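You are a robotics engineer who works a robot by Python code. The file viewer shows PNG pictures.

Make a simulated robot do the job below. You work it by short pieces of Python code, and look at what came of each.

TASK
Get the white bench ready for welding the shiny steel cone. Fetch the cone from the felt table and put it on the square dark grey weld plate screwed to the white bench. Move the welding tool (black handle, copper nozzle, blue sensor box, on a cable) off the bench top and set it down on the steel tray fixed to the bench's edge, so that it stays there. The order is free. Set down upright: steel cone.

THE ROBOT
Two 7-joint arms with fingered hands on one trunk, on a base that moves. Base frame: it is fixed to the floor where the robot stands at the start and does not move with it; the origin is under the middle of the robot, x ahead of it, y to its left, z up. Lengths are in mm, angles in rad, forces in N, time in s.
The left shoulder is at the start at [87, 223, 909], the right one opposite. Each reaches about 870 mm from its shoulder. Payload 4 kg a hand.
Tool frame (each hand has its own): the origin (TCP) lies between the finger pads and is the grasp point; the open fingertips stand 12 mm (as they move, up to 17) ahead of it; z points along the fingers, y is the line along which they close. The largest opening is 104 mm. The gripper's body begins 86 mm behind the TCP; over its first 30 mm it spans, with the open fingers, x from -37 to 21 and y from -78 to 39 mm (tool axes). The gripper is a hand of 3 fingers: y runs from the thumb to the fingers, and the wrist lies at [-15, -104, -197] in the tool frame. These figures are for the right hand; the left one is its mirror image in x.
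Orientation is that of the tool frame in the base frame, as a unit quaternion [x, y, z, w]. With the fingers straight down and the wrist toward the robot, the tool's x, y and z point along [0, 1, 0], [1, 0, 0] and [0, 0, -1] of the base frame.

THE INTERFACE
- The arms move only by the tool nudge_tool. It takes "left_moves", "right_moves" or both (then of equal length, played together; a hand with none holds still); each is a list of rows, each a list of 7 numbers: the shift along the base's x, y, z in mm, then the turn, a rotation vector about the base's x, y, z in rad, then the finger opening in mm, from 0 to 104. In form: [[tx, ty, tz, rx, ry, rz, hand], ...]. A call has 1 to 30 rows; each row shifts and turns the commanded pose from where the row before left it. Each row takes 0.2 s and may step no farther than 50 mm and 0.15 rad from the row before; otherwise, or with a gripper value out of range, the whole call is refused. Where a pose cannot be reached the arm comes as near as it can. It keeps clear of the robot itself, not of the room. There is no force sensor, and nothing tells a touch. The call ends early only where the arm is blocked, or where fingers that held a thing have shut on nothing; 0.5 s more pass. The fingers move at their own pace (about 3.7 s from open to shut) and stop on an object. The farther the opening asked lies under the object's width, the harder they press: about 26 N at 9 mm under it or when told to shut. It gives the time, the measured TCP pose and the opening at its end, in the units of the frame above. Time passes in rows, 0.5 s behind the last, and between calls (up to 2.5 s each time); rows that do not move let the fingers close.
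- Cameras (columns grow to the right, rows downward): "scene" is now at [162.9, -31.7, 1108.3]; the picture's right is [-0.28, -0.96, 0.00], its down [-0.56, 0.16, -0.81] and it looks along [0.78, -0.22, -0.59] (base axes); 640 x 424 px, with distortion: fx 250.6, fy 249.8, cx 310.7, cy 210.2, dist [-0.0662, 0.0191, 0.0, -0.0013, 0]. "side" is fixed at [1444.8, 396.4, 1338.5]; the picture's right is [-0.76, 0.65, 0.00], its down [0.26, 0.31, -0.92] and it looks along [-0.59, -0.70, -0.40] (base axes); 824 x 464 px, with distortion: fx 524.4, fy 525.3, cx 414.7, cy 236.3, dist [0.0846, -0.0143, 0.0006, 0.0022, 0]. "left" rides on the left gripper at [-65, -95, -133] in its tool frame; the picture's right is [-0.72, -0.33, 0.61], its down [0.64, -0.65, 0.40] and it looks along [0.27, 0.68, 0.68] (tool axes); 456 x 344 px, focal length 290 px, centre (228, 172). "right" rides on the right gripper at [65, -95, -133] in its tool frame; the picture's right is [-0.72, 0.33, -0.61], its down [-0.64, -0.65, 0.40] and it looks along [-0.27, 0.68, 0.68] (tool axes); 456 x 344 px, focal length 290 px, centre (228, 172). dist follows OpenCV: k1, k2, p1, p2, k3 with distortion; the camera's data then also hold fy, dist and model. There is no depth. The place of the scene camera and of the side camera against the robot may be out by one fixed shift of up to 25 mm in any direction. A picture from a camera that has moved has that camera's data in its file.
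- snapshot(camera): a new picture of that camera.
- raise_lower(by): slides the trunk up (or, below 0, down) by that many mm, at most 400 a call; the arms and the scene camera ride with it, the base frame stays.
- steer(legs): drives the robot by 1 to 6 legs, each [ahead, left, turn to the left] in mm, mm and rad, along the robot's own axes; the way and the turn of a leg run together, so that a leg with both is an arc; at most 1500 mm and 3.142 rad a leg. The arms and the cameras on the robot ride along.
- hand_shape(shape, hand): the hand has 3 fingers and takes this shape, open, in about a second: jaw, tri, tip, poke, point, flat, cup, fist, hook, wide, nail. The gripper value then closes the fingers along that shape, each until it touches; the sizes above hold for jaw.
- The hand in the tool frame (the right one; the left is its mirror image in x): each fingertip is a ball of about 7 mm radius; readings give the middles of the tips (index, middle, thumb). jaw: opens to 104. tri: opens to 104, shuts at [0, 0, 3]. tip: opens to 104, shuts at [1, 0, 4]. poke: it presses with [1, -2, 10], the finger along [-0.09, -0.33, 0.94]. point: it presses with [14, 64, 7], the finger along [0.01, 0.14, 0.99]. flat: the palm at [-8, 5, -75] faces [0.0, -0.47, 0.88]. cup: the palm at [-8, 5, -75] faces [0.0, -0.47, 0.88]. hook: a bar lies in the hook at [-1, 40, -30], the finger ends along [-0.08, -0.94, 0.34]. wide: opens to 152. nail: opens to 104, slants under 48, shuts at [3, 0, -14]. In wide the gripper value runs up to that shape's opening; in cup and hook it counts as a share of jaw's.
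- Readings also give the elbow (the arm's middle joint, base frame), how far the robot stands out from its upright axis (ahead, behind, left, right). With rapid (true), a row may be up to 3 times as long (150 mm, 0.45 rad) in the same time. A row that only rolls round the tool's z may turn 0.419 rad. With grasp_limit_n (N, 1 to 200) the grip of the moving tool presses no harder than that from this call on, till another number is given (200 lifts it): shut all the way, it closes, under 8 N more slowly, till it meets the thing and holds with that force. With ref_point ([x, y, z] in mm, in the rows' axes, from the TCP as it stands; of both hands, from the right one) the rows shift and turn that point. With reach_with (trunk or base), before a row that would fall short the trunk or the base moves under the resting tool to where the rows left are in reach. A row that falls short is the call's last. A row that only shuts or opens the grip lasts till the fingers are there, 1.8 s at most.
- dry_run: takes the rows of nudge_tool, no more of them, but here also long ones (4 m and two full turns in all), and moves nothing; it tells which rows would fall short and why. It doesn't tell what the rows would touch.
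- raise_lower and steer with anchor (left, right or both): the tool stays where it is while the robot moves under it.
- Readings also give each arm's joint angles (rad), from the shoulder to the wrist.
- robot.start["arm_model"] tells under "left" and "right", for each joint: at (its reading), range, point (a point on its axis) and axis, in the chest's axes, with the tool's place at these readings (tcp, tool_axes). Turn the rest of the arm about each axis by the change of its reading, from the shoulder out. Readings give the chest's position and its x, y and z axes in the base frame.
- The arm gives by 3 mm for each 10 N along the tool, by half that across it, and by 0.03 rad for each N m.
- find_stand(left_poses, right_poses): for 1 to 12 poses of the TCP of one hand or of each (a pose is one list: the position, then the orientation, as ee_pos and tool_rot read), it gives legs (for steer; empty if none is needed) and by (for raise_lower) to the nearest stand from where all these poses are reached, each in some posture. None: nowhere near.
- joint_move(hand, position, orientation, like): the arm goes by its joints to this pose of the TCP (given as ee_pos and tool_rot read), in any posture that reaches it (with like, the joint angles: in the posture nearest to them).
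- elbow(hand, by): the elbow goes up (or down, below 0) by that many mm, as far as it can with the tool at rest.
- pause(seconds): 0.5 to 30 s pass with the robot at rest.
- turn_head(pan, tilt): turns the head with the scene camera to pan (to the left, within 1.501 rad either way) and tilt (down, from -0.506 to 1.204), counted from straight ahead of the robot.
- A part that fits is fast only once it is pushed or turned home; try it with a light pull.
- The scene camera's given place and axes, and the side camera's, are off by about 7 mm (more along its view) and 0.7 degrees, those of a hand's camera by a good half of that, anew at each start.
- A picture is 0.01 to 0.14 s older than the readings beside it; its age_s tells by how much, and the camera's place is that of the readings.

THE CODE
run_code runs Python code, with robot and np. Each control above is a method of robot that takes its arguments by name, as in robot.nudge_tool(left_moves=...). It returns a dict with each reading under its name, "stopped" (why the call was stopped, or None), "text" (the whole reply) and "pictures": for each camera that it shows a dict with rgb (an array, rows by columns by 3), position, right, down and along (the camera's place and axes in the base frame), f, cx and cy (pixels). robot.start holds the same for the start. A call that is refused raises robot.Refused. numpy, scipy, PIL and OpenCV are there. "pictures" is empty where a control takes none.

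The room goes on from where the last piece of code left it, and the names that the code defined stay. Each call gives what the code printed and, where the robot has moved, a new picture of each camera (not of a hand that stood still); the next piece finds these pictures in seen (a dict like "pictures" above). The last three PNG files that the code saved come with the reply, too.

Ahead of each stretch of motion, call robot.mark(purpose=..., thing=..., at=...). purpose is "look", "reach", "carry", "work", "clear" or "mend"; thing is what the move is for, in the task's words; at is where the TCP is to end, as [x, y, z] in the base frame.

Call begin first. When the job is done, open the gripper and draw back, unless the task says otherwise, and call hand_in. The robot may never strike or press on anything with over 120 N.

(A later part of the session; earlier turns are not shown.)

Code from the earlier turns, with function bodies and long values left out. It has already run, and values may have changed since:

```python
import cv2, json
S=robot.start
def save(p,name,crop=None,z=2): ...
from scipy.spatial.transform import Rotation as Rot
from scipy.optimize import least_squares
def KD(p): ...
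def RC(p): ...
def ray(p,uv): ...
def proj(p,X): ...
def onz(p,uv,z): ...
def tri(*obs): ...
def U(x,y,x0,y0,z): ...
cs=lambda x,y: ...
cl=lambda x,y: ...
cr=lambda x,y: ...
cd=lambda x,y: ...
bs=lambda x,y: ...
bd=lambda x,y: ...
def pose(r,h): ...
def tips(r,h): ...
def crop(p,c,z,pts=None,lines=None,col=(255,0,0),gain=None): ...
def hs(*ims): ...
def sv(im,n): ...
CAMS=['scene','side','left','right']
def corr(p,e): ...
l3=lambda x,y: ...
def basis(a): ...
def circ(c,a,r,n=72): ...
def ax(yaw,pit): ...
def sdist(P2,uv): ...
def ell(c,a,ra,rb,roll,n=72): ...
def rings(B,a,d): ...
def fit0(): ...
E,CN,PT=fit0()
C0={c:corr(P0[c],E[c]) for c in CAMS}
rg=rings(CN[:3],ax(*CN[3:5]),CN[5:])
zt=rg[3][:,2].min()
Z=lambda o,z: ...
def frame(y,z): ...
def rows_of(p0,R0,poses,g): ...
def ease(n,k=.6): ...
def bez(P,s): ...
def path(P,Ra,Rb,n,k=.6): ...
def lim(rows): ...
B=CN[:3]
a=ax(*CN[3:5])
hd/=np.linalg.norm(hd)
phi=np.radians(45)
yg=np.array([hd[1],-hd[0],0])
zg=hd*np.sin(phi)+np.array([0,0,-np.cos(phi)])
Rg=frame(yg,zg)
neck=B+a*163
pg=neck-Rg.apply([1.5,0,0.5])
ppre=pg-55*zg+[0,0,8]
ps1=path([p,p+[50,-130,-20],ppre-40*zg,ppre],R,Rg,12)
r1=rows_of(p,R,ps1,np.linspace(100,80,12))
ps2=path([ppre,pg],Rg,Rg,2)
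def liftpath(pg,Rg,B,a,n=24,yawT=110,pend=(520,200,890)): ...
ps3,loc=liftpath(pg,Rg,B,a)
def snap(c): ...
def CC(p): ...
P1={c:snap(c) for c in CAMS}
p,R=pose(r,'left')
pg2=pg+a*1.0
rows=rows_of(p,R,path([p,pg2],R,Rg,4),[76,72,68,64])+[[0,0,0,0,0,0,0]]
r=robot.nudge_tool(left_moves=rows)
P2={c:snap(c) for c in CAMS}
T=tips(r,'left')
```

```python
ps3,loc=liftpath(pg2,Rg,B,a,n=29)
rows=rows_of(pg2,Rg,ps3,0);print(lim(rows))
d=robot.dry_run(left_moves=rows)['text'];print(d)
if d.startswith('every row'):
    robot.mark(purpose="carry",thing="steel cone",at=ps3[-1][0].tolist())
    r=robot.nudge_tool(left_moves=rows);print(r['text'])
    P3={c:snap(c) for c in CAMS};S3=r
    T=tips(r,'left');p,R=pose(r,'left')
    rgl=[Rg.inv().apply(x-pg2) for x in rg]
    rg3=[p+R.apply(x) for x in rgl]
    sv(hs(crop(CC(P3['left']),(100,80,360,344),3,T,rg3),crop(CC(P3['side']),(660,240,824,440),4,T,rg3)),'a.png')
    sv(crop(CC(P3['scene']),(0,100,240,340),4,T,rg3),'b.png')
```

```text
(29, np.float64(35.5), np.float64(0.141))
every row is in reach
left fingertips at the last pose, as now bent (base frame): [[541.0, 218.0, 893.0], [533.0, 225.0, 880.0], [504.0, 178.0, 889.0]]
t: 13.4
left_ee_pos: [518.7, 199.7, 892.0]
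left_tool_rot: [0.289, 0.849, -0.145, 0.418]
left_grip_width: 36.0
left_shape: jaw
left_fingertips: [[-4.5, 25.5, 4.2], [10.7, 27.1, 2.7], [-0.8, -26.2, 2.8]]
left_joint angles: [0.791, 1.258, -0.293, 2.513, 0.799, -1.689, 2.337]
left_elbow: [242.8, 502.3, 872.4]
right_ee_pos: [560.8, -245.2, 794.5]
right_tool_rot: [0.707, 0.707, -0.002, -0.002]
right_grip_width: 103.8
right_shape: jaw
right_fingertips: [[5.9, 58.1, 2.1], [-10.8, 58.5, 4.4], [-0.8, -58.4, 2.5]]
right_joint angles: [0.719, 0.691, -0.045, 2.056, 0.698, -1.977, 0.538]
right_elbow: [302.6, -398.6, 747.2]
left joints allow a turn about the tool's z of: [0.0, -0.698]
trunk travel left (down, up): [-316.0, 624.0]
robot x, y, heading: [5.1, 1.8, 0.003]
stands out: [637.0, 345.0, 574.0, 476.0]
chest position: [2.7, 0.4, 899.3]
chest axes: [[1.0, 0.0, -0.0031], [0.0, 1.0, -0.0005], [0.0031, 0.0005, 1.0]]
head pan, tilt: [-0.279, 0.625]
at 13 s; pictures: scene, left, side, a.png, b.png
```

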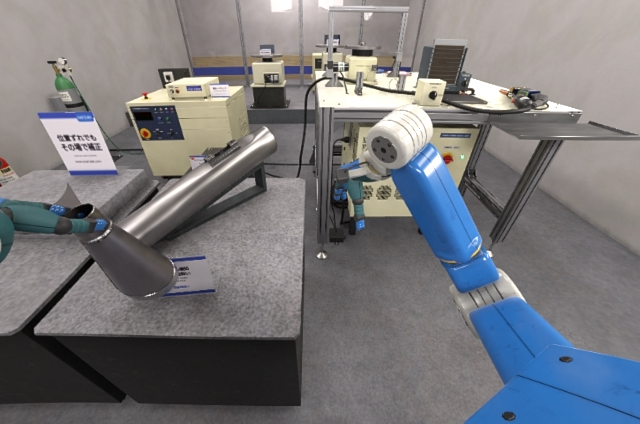

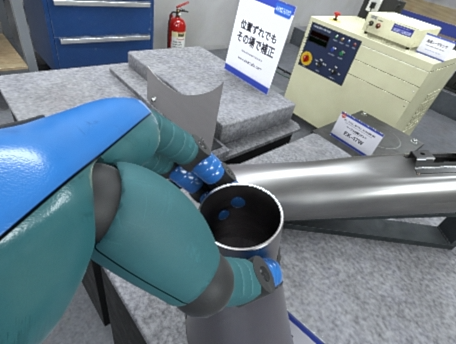

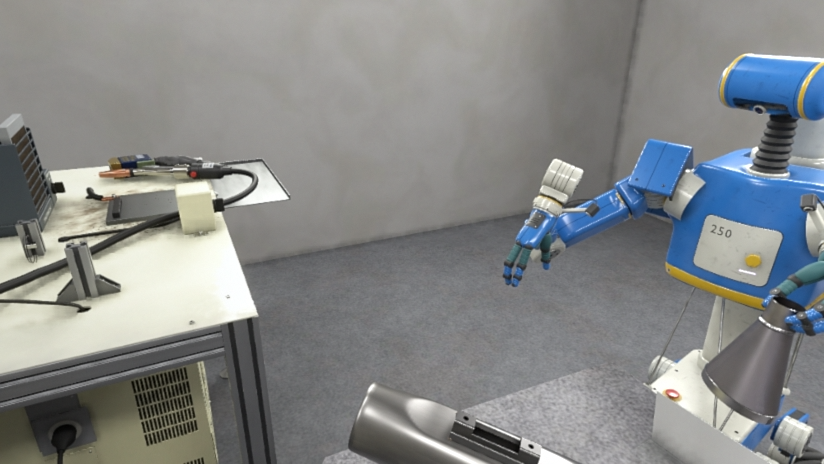

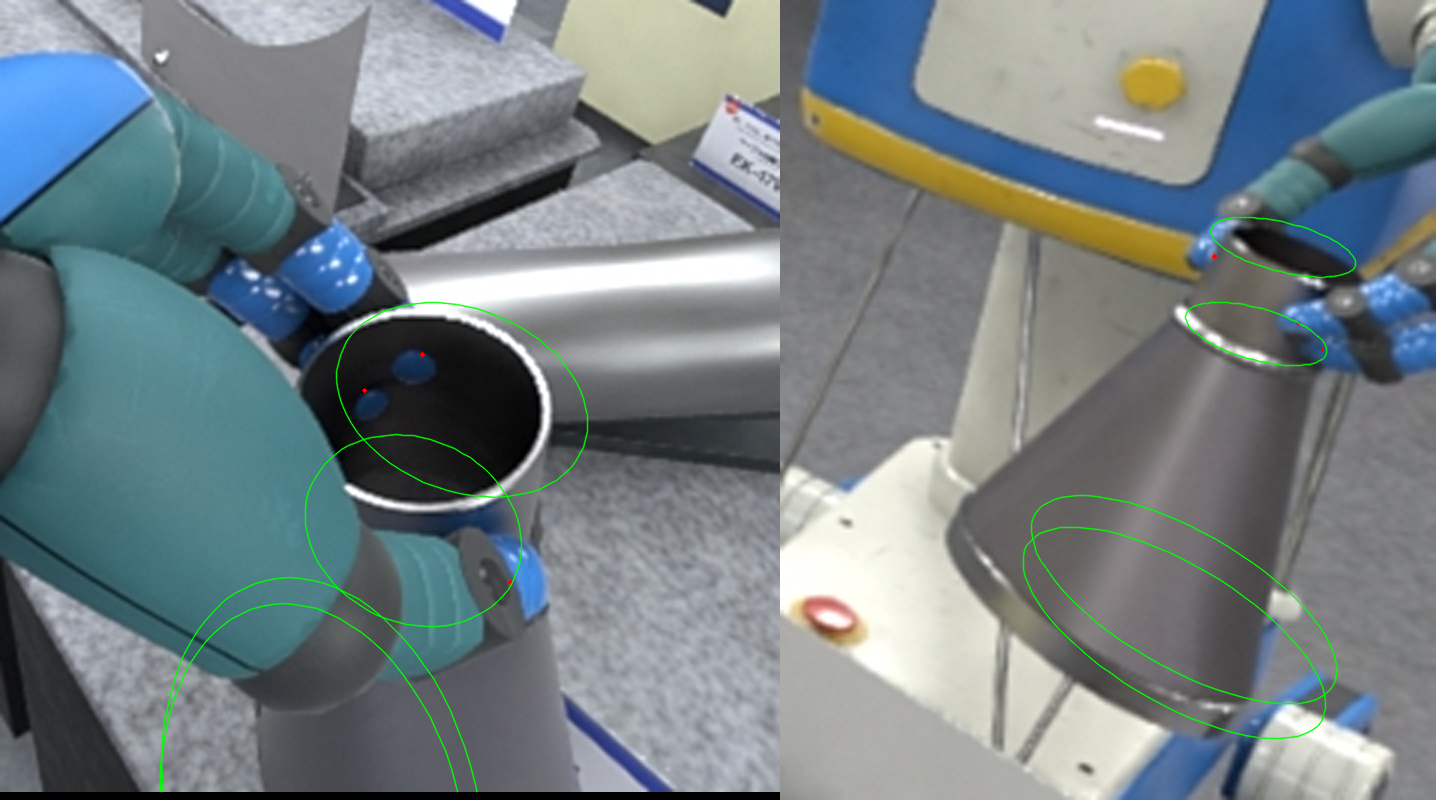

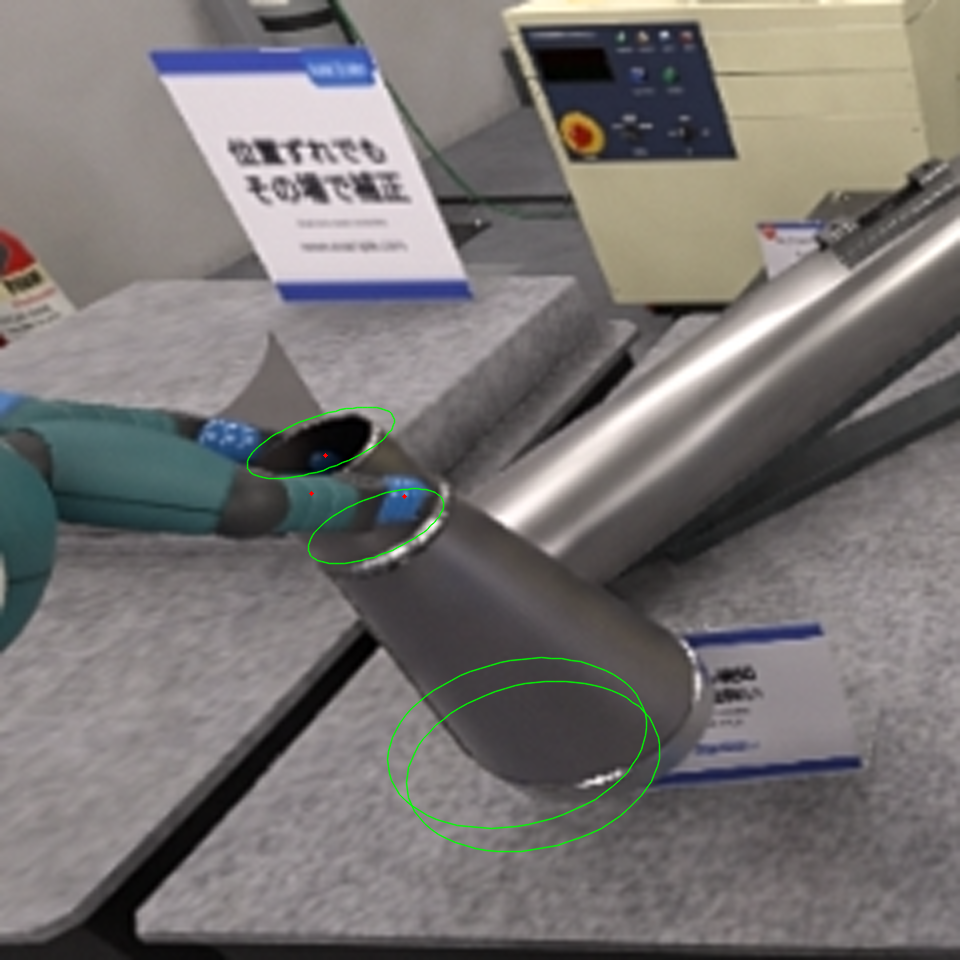

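```python
def conerings(p,R):
    Ra,rr,h1,h2,h3,Rb,_=CN[5:];t=np.linspace(0,2*np.pi,73)
    f=lambda A,Bb,h:p+R.apply(np.c_[Bb*np.cos(t),A*np.sin(t),0*t+h])
    return [f(Ra,Rb,0),f(Ra,Rb,h1),f(rr,rr,h2),f(rr,rr,h3)]
def fitcone(obs,p0,R0):
    def res(x):
        g=conerings(p0+x[:3],Rot.from_rotvec(x[3:])*R0)
        return np.concatenate([sdist(proj(c,np.vstack([g[i] for i in ids])),[U(*u,*cz) for u in pts])/s for c,cz,s,ids,pts in obs])
    s=least_squares(res,np.zeros(6),x_scale=[1,1,1,.01,.01,.01],loss='soft_l1');print(s.fun.round(1))
    return p0+s.x[:3],Rot.from_rotvec(s.x[3:])*R0
c1,c2,c3=CC(P3['left']),CC(P3['side']),CC(P3['scene'])
o=lambda L:[(x-780,y) for x,y in L]
obs=[(c1,(100,80,3),2,(3,),[(420,306),(500,332),(551,410),(520,480),(430,511),(350,491),(340,330)]),
(c2,(660,240,4),.7,(1,2),o([(1120,362),(1000,468),(1310,420),(1280,620)])),
(c2,(660,240,4),.7,(0,),o([(950,560),(1000,630),(1100,702),(1190,737),(1230,732)])),
(c2,(660,240,4),.7,(1,),o([(1000,580),(1080,650),(1180,706)])),
(c2,(660,240,4),.7,(2,),o([(1195,325),(1250,355)])),
(c3,(0,100,4),.7,(1,2),[(520,535),(660,615),(370,625),(450,725)]),
(c3,(0,100,4),.7,(1,),[(697,685),(600,780),(660,750)]),
(c3,(0,100,4),.7,(3,),[(378,425),(350,410),(300,425),(340,462),(280,475)])]
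Rc0=Rot.from_rotvec(R.apply([0,1,0])*-0.2)*frame(R.apply([0,1,0]),[0,0,1]);print(Rc0.apply([0,0,1]))
pc,Rc=fitcone(obs,p-Rc0.apply([0,0,165]),Rc0)
print(pc,Rc.apply([0,0,1]),np.degrees(np.arccos(Rc.apply([0,0,1])[2])))
cone_in=(R.inv().apply(pc-p),R.inv()*Rc);print(cone_in[0],cone_in[1].as_matrix(),Rc.inv().apply(T-pc))
g=conerings(pc,Rc)
sv(hs(crop(c1,(100,80,360,344),3,T,g),crop(c2,(660,240,824,440),4,T,g)),'a.png')
sv(crop(c3,(0,100,240,340),4,T,g),'b.png')
sv(crop(CC(P3['right']),(0,0,456,344),2),'c.png')
```

```text
[-0.157  0.121  0.98 ]
[ 0.3 -0.6 -0.3  0.5  0.5  0.5  0.3  0.9 -0.1  1.5  4.2 -0.3  1.1  0.4 -0.3  0.   1.1  2.1  3.4 -1.8 -2.5  0.2  2.   1.2 -0.3  1.3  2.9  3.2  1.9  0.7  0.4
 -2.8 -8.9]
[543.241 178.37  727.115] [-0.151  0.145  0.978] 12.106976432268038
[111.092  -1.094 126.103] [[-0.753  0.105 -0.649]
 [ 0.123  0.992  0.018]
 [ 0.646 -0.067 -0.761]] [[ 11.642  22.347 168.208]
 [ -0.582  25.635 159.512]
 [  1.572 -28.467 165.954]]
at 13 s; pictures: a.png, b.png, c.png
```

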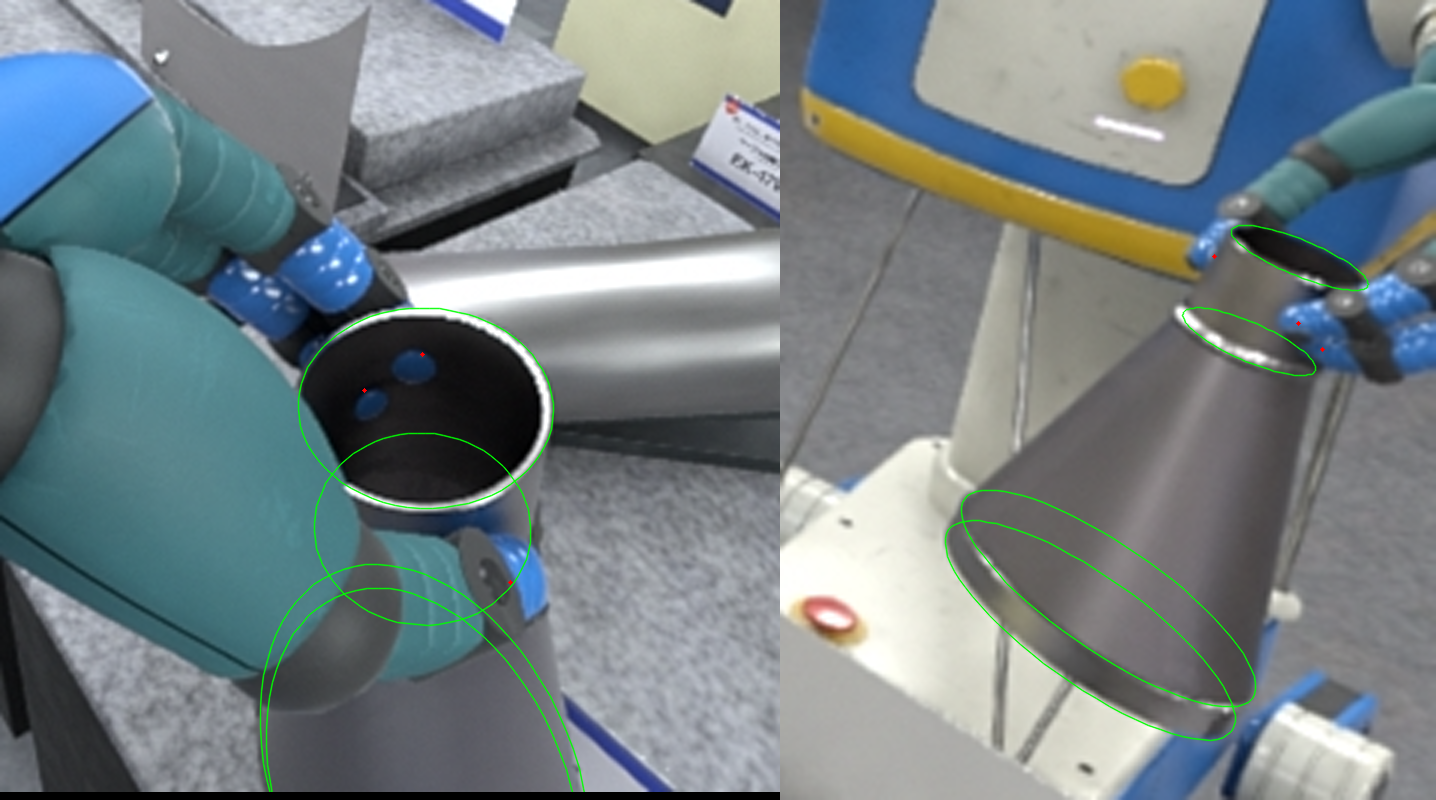

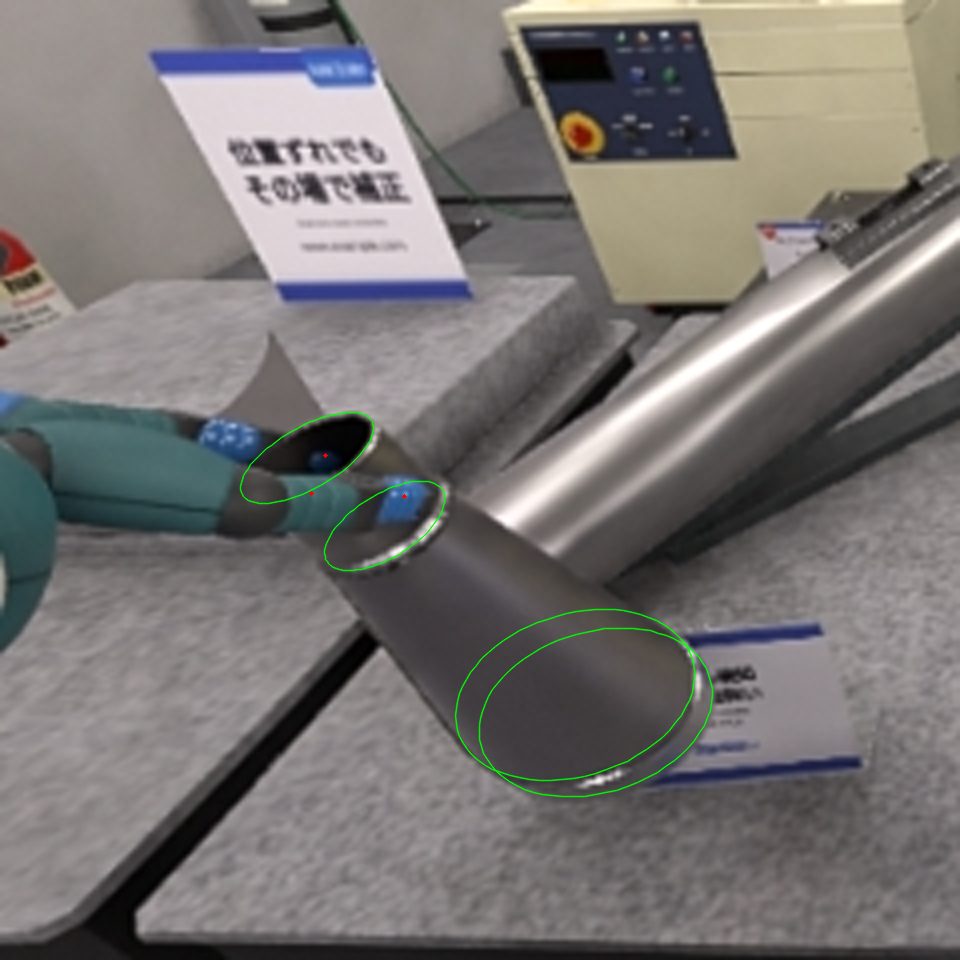

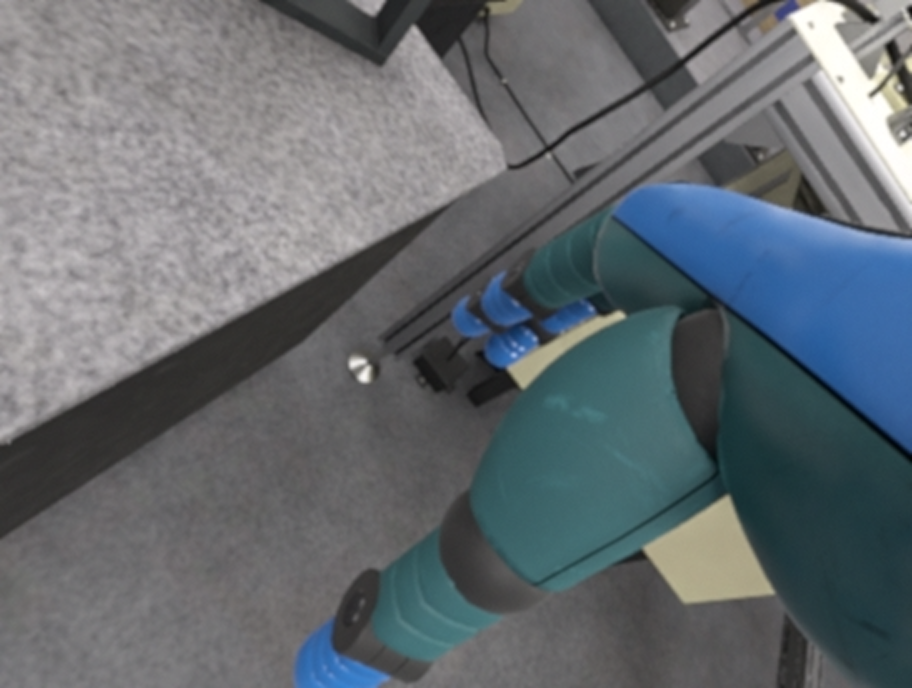

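```python
RZ=lambda d:Rot.from_rotvec([0,0,np.radians(d)])
ROOM=RZ(-15)
toB=lambda x:ROOM.apply(x);toR=lambda x:ROOM.inv().apply(x)
print('wall',[toR(onz(C0['side'],u,0)).round() for u in [(260,264),(400,235),(520,213)]])
print('base',[[onz(C0['side'],u,z).round() for u in [(646.5,383),(786.5,390),(650,370),(805,425)]] for z in (200,300,400)])
for n,u,z in [('cable',(925,282),892),('hrear',(885,290),895),('hfront',(755,285),895),('clampfront',(692,292),895),('nozrear',(530,293),895),('sens tip',(435,250),900),('sens rear',(615,245),900),('bundle end',(810,245),895),('cab1',(1022,315),880),('cab2',(900,405),880),('cab3',(715,458),880),('cab4',(370,603),880)]:
    print(n,toR(Z(bd(*u),z)).round())
AM=S['arm_model']
def fk(h,q):
    m=AM[h];Rm=np.eye(3);t=np.zeros(3);pts=[]
    for i in range(7):
        pt=np.array(m['point'][i]);pts.append(Rm@pt+t)
        Ri=cv2.Rodrigues(np.array(m['axis'][i])*(q[i]-m['at'][i]))[0]
        t=Rm@(pt-Ri@pt)+t;Rm=Rm@Ri
    return Rm@np.array(m['tcp'])+t,Rm@np.array(m['tool_axes']).T,pts
def ik(h,p,R,q0):
    rg_=np.array(AM[h]['range']);mid=rg_.mean(1);hw=(rg_[:,1]-rg_[:,0])/2;Rt=R.as_matrix()
    def f(q):
        a_,b_,_=fk(h,q);return np.r_[(a_-p),300*cv2.Rodrigues(b_@Rt.T)[0][:,0],3*((q-mid)/hw)**4]
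    s=least_squares(f,np.clip(q0,rg_[:,0]+.02,rg_[:,1]-.02),bounds=rg_.T,max_nfev=80)
    return s.x,np.linalg.norm(s.fun[:6]),np.minimum(s.x-rg_[:,0],rg_[:,1]-s.x).min()
down=lambda d:RZ(d)*frame([1,0,0],[0,0,-1])
def upright(R,ci):
    z=(R*ci[1]).apply([0,0,1]);w=np.cross(z,[0,0,1]);return Rot.from_rotvec(w/np.linalg.norm(w)*np.arccos(z[2]))*R
Rup=ROOM.inv()*upright(R,cone_in)
keys=[('right',[1290,-910,895],down(67)),('right',[1240,-920,980],down(45)),('right',[1110,-990,840],down(0)),('right',[1110,-990,950],down(0)),('left',[1360,-700,1047],Rup),('left',[1360,-700,1047],RZ(-25)*Rup)]
for st in [(640,-880,15,330),(640,-880,0,330),(680,-850,0,330),(680,-850,0,400),(640,-800,15,400),(660,-800,0,400)]:
    Rr=RZ(st[2]);c=np.array([st[0],st[1],900+st[3]]);out=[]
    for h,pp,RR in keys:
        q,e,mg=ik(h,Rr.inv().apply(pp-c),Rr.inv()*RR,np.array(r[h+'_joint angles']));out.append((round(float(e),1),round(float(mg),2),round(float(q[3]),2)))
    print(st,out)
```

```text
wall [array([  945., -2070.,     0.]), array([   56., -2106.,     0.]), array([ -869., -2097.,     0.])]
base [[array([ -58., -206.,  200.]), array([-365.,   80.,  200.]), array([-131., -233.,  200.]), array([-233.,  165.,  200.])], [array([  72., -154.,  300.]), array([-208.,  107.,  300.]), array([   6., -178.,  300.]), array([-87., 186., 300.])], [array([ 203., -101.,  400.]), array([-51., 135., 400.]), array([ 142., -123.,  400.]), array([ 58., 206., 400.])]]
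cable [1132. -882.  892.]
hrear [1162. -862.  895.]
hfront [1247. -915.  895.]
clampfront [1289. -914.  895.]
nozrear [1393. -959.  895.]
sens tip [ 1457. -1094.   900.]
sens rear [ 1336. -1056.   900.]
bundle end [ 1200. -1016.   895.]
cab1 [1076. -807.  880.]
cab2 [1181. -639.  880.]
cab3 [1293. -586.  880.]
cab4 [1460. -437.  880.]
(640, -880, 15, 330) [(0.0, 0.98, 1.49), (0.0, 0.57, 1.94), (0.0, 0.23, 2.28), (0.1, 0.01, 2.5), (0.0, 0.53, 1.35), (0.0, 0.96, 1.42)]
(640, -880, 0, 330) [(0.0, 0.89, 1.18), (0.0, 0.81, 1.71), (0.0, 0.38, 2.13), (0.1, 0.19, 2.32), (0.0, 0.45, 1.64), (0.0, 0.78, 1.7)]
(680, -850, 0, 330) [(0.0, 0.95, 1.42), (0.0, 0.62, 1.89), (0.0, 0.26, 2.25), (0.1, 0.05, 2.47), (0.0, 0.37, 1.78), (0.0, 0.65, 1.86)]
(680, -850, 0, 400) [(0.0, 0.93, 1.28), (0.0, 0.7, 1.82), (0.0, 0.43, 2.08), (0.0, 0.19, 2.33), (0.0, 0.49, 1.72), (0.0, 0.72, 1.8)]
(640, -800, 15, 400) [(0.0, 0.95, 1.37), (0.0, 0.63, 1.88), (0.0, 0.38, 2.14), (0.1, 0.12, 2.39), (0.0, 0.46, 1.15), (0.0, 0.7, 1.29)]
(660, -800, 0, 400) [(0.0, 0.98, 1.19), (0.0, 0.76, 1.76), (0.0, 0.46, 2.05), (0.0, 0.2, 2.31), (0.0, 0.48, 1.57), (0.0, 0.75, 1.68)]
at 13 s; pictures: none, as the robot has not moved
```

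```python
robot.mark(purpose="carry",thing="steel cone",at=[910,-757,1272])
r=robot.raise_lower(by=380);print(r['stopped'])
P4={c:snap(c) for c in CAMS};S4=r
r=robot.steer(legs=[[20,-420,0],[370,-537,0]]);print(r['text'])
P5={c:snap(c) for c in CAMS};S5=r
```

```text
None
t: 24.9
left_ee_pos: [903.6, -749.7, 1271.2]
left_tool_rot: [0.284, 0.851, -0.143, 0.419]
left_grip_width: 35.8
left_shape: jaw
left_fingertips: [[-6.0, 24.9, 3.7], [10.7, 27.1, 2.7], [-0.9, -26.4, 3.1]]
left_joint angles: [0.789, 1.26, -0.291, 2.513, 0.801, -1.688, 2.339]
left_elbow: [619.5, -452.8, 1255.9]
right_ee_pos: [949.1, -1193.4, 1174.4]
right_tool_rot: [0.704, 0.711, -0.002, -0.002]
right_grip_width: 103.8
right_shape: jaw
right_fingertips: [[5.9, 58.1, 2.1], [-10.8, 58.5, 4.4], [-0.8, -58.4, 2.5]]
right_joint angles: [0.717, 0.691, -0.045, 2.058, 0.698, -1.979, 0.538]
right_elbow: [692.1, -1352.2, 1127.0]
trunk travel left (down, up): [-695.0, 245.0]
robot x, y, heading: [387.6, -955.3, 0.012]
stands out: [637.0, 329.0, 574.0, 476.0]
chest position: [390.1, -955.6, 1279.5]
chest axes: [[0.9999, 0.0116, -0.0032], [-0.0116, 0.9999, -0.0001], [0.0032, 0.0001, 1.0]]
head pan, tilt: [-0.279, 0.625]
at 25 s; pictures: scene, right, left, side
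```

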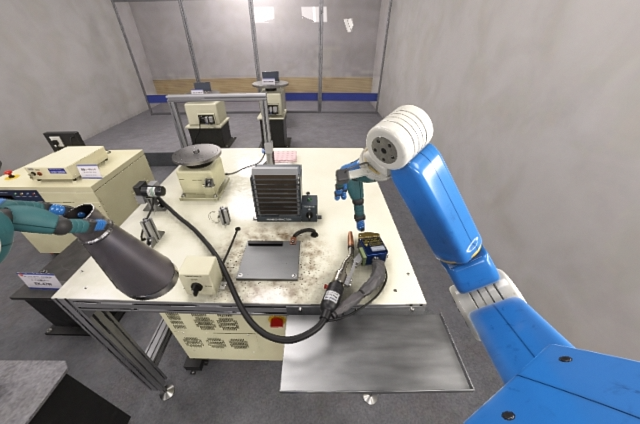

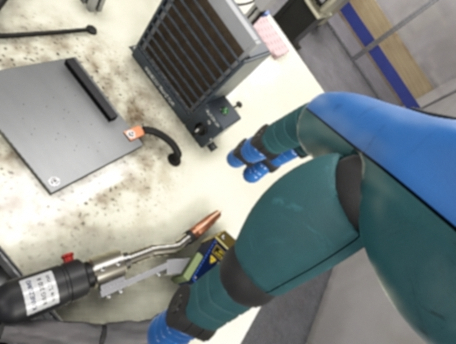

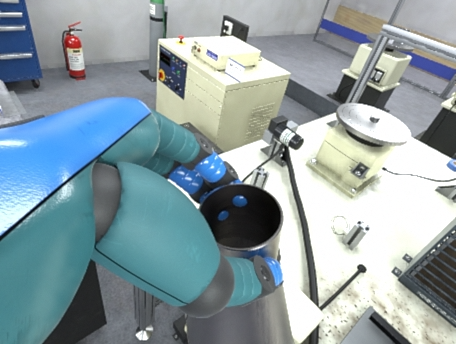

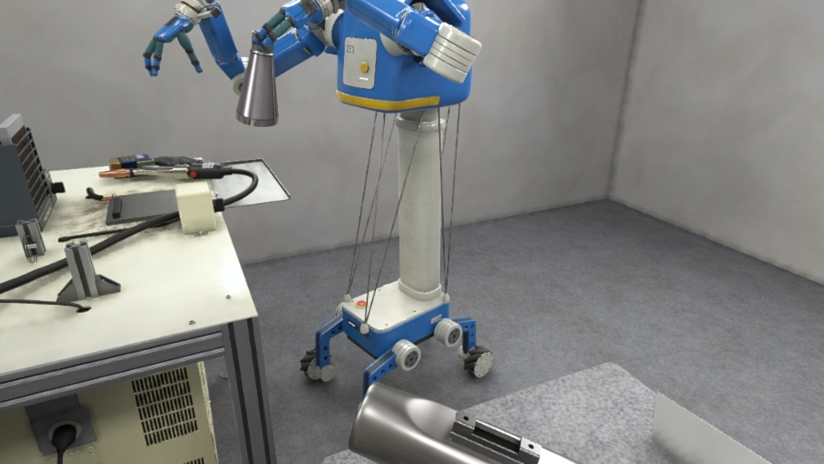

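```python
def avg(c,n=6):
    ps=[snap(c) for _ in range(n)];p=dict(ps[0]);p['rgb']=np.mean([q['rgb'] for q in ps],0).round().astype(np.uint8);return p
P5={c:avg(c) for c in CAMS}
sv(crop(P5['scene'],(220,210,420,350),7),'a.png')
sv(crop(P5['right'],(0,40,280,344),4),'b.png')
sv(crop(P5['side'],(80,140,300,240),7),'c.png')
```

```text
at 25 s; pictures: a.png, b.png, c.png
```

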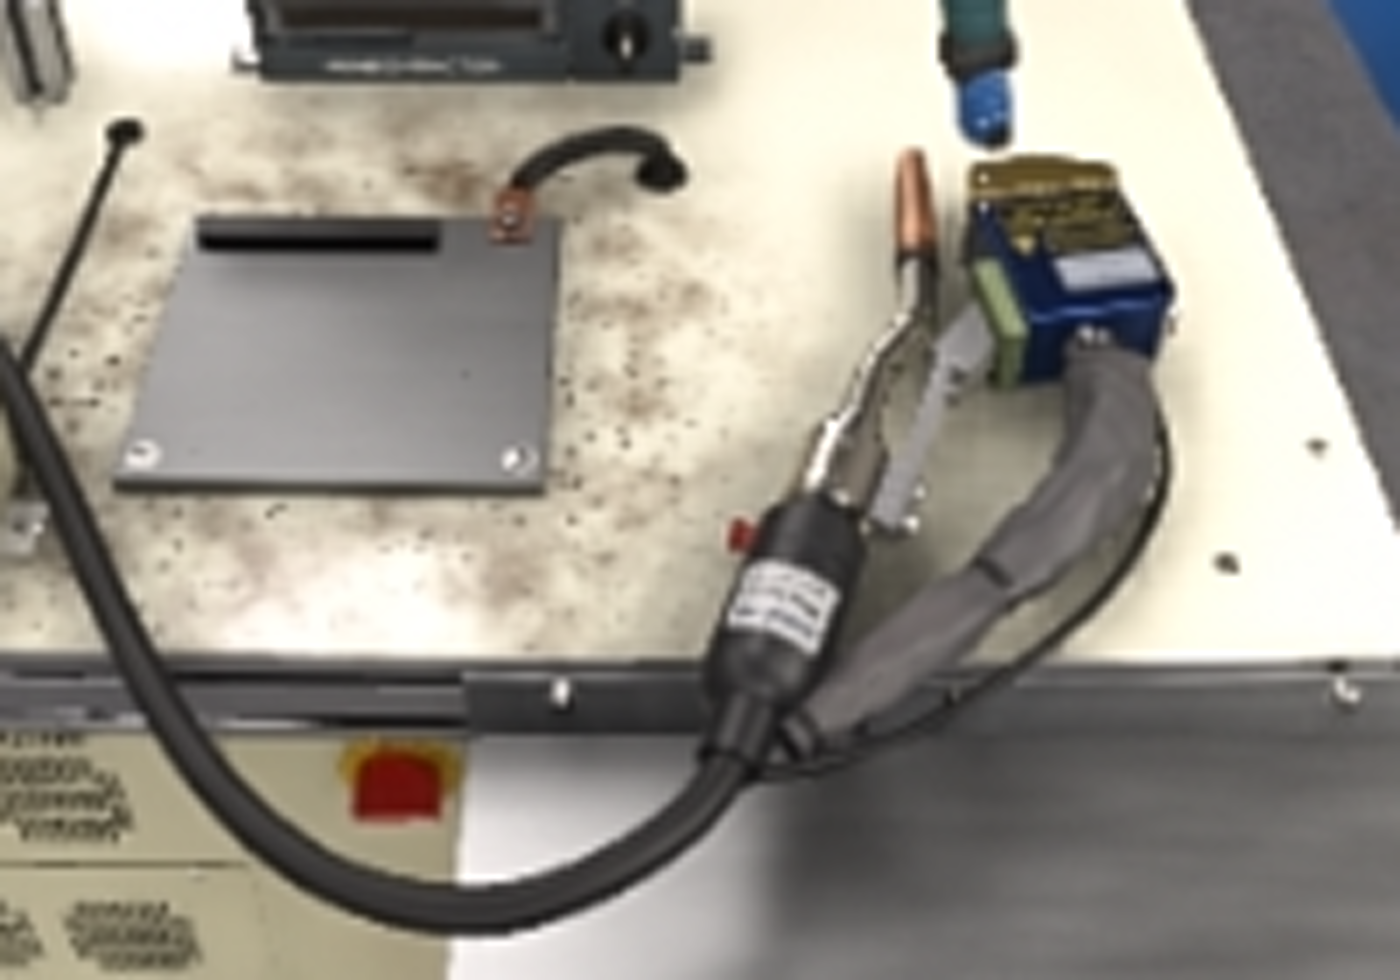

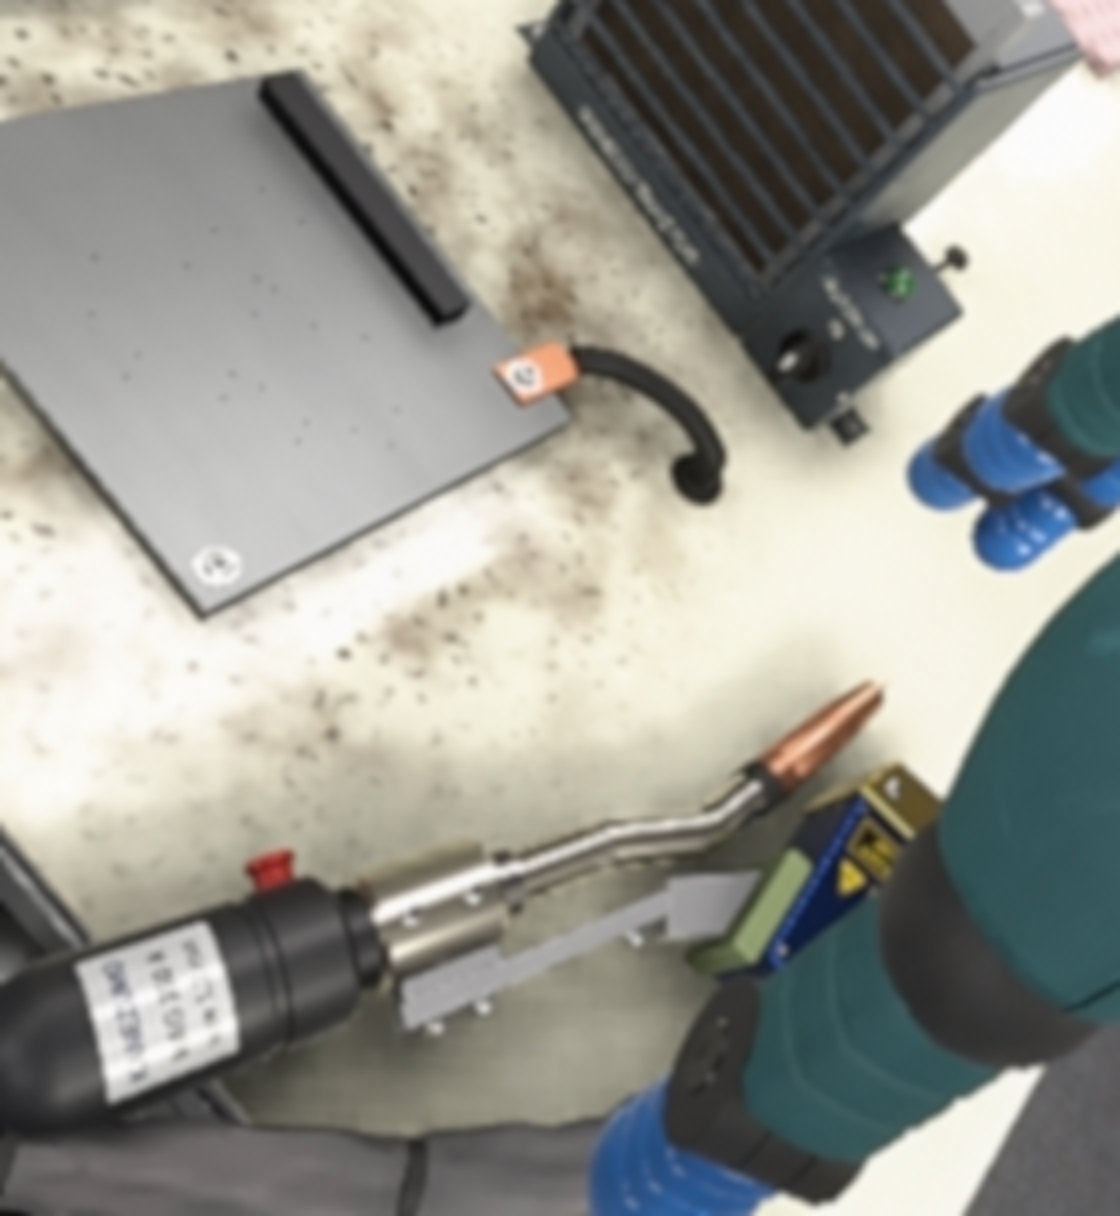

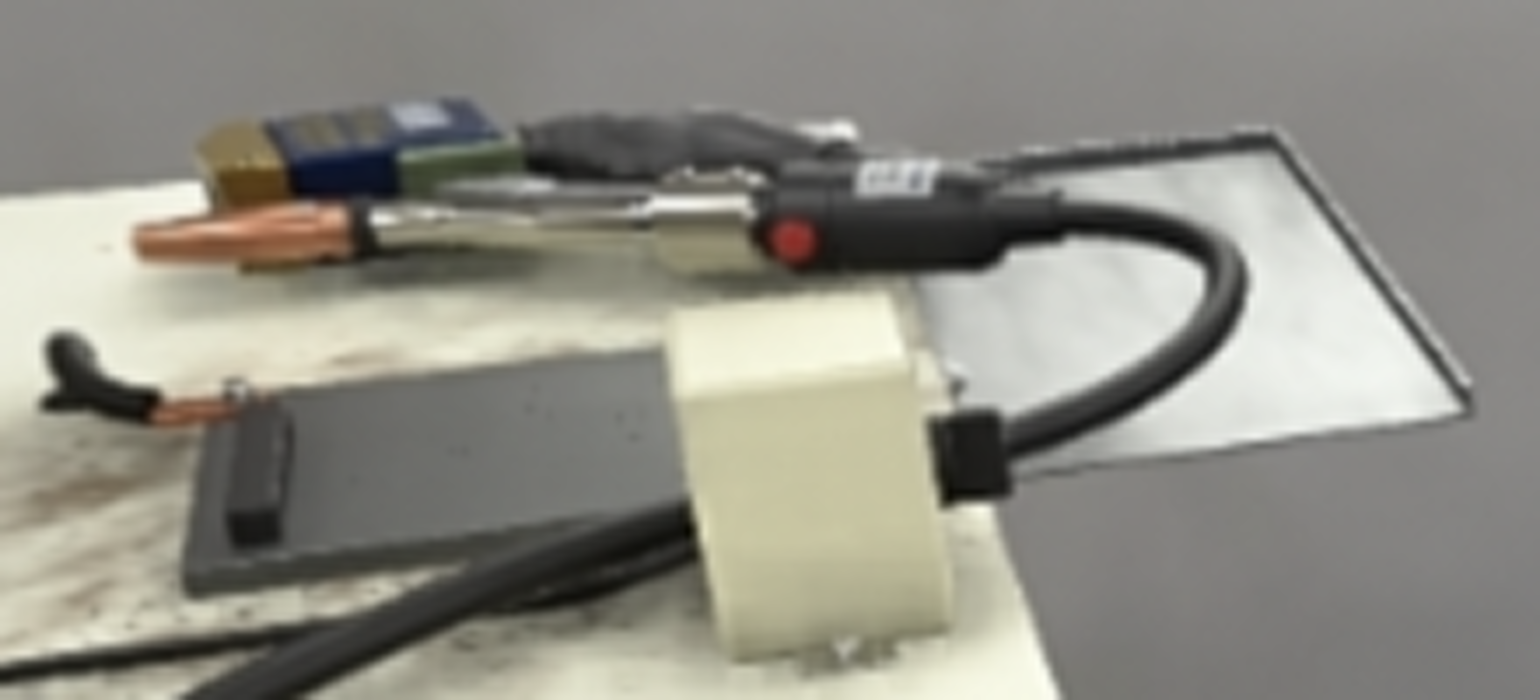

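```python
C5={c:CC(P5[c]) for c in CAMS}
s5=lambda x,y:(C5['scene'],U(x,y,220,210,7))
r5=lambda x,y:(C5['right'],U(x,y,0,40,4))
d5=lambda x,y:(C5['side'],U(x,y,80,140,7))
s0=lambda x,y:(C0['scene'],U(x,y,300,10,4))
OB={'noz':[s5(912,152),r5(877,689),d5(135,243),s0(799,326)],
'btn':[s5(735,535),r5(270,860),d5(793,241),s0(851,367)],
'lug':[s5(510,215),r5(523,376),d5(236,388)],
'plFR':[s5(544,478),r5(203,612),s0(748,368)],
'plBR':[s5(562,220),r5(569,418)],
'screwR':[s5(518,458),r5(217,566)],
'barTL':[s5(197,217),r5(300,70),d5(228,508)],
'hole':[s5(660,172),r5(696,478)],
'hole2':[s5(125,131),(C5['right'],(92,30)),(C5['side'],U(252,556,0,100,4)),(C5['left'],(361,268))],
'labFL':[s5(748,560),r5(207,922),d5(857,196)],
'labRL':[s5(727,620),r5(78,963),d5(931,192)],
'nozrear':[s5(916,252),r5(775,770),d5(350,232)],
'green':[s5(977,262),r5(792,848),d5(405,170)],
}
Q={}
for n,ob in OB.items():
    X,e=tri(*ob);Q[n]=X;print(n,toR(X).round(1),e,toR(tri(*ob[:2])[0]).round(1))
def ortho(p,z,box,s=2,pts=None,lines=None):
    u0,u1,v0,v1=box
    uu,vv=np.meshgrid(np.arange(u1,u0,-1/s),np.arange(v1,v0,-1/s),indexing='ij')
    X=toB(np.c_[uu.ravel(),vv.ravel(),np.full(uu.size,z)])
    K,D=KD(p);Xc=(X-p['position'])@RC(p).T;x,y=Xc[:,0]/Xc[:,2],Xc[:,1]/Xc[:,2];r2=x*x+y*y;k=1+D[0]*r2+D[1]*r2*r2
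    mx=K[0,0]*(x*k+2*D[2]*x*y+D[3]*(r2+2*x*x))+K[0,2];my=K[1,1]*(y*k+D[2]*(r2+2*y*y)+2*D[3]*x*y)+K[1,2]
    im=cv2.remap(np.asarray(p['rgb']).astype(np.uint8),mx.reshape(uu.shape).astype(np.float32),my.reshape(uu.shape).astype(np.float32),cv2.INTER_CUBIC)
    f=lambda u,v:(int(round((v1-v)*s)),int(round((u1-u)*s)))
    for u in range(int(np.ceil(u0/50))*50,u1,50):
        cv2.putText(im,str(u),(0,f(u,0)[1]),0,.45,(255,0,255),1)
        for v in range(int(np.ceil(v0/50))*50,v1,50): cv2.drawMarker(im,f(u,v),(0,200,255),0,7)
    for v in range(int(np.ceil(v0/50))*50,v1,50): cv2.putText(im,str(v),(f(0,v)[0]-20,12),0,.45,(255,0,255),1)
    for q in (pts if pts is not None else []): cv2.circle(im,f(*q[:2]),3,(255,0,0),-1)
    for l in (lines or []): cv2.polylines(im,[np.array([f(*q[:2]) for q in l],np.int32)],False,(0,255,0),1,cv2.LINE_AA)
    return im
sv(ortho(C5['scene'],896,(1060,1560,-1200,-500)),'a.png')
sv(ortho(C5['scene'],820,(940,1300,-1280,-650)),'b.png')
sv(crop(P5['scene'],(120,170,490,410),4),'c.png')
```

```text
noz [1473.6 -968.4  897.1] [1.1, 3.7, 1.8, 3.7] [1471.8 -966.5  899.3]
btn [1234.7 -866.1  897.3] [0.9, 3.1, 3.0, 4.1] [1235.  -864.4  896.1]
lug [1430.5 -760.8  893.5] [1.6, 3.5, 2.5] [1416.1 -763.7  907.7]
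plFR [1270.9 -783.9  886.4] [1.8, 1.5, 0.7] [1267.  -785.2  893.3]
plBR [1432.  -786.4  891.4] [2.4, 2.4] [1432.  -786.4  891.4]
screwR [1280.9 -773.1  889.8] [0.9, 0.9] [1280.9 -773.1  889.8]
barTL [1427.4 -606.8  899. ] [2.3, 1.2, 1.1] [1432.1 -603.8  892.9]
hole [1473.1 -836.8  886.1] [1.5, 1.5] [1473.1 -836.8  886.1]
hole2 [1520.3 -542.4  874.4] [1.8, 1.0, 2.1, 1.7] [1514.2 -546.3  879.7]
labFL [1209.6 -868.2  912.9] [1.1, 1.6, 1.0] [1207.4 -868.1  916.5]
labRL [1181.4 -857.7  914.1] [2.1, 2.5, 1.4] [1179.1 -857.7  918.4]
nozrear [1400.3 -959.4  896.7] [2.5, 2.6, 1.2] [1404.8 -960.5  892.3]
green [1375.5 -983.5  913.3] [2.5, 2.8, 0.6] [1372.3 -982.5  916.7]
at 25 s; pictures: a.png, b.png, c.png
```

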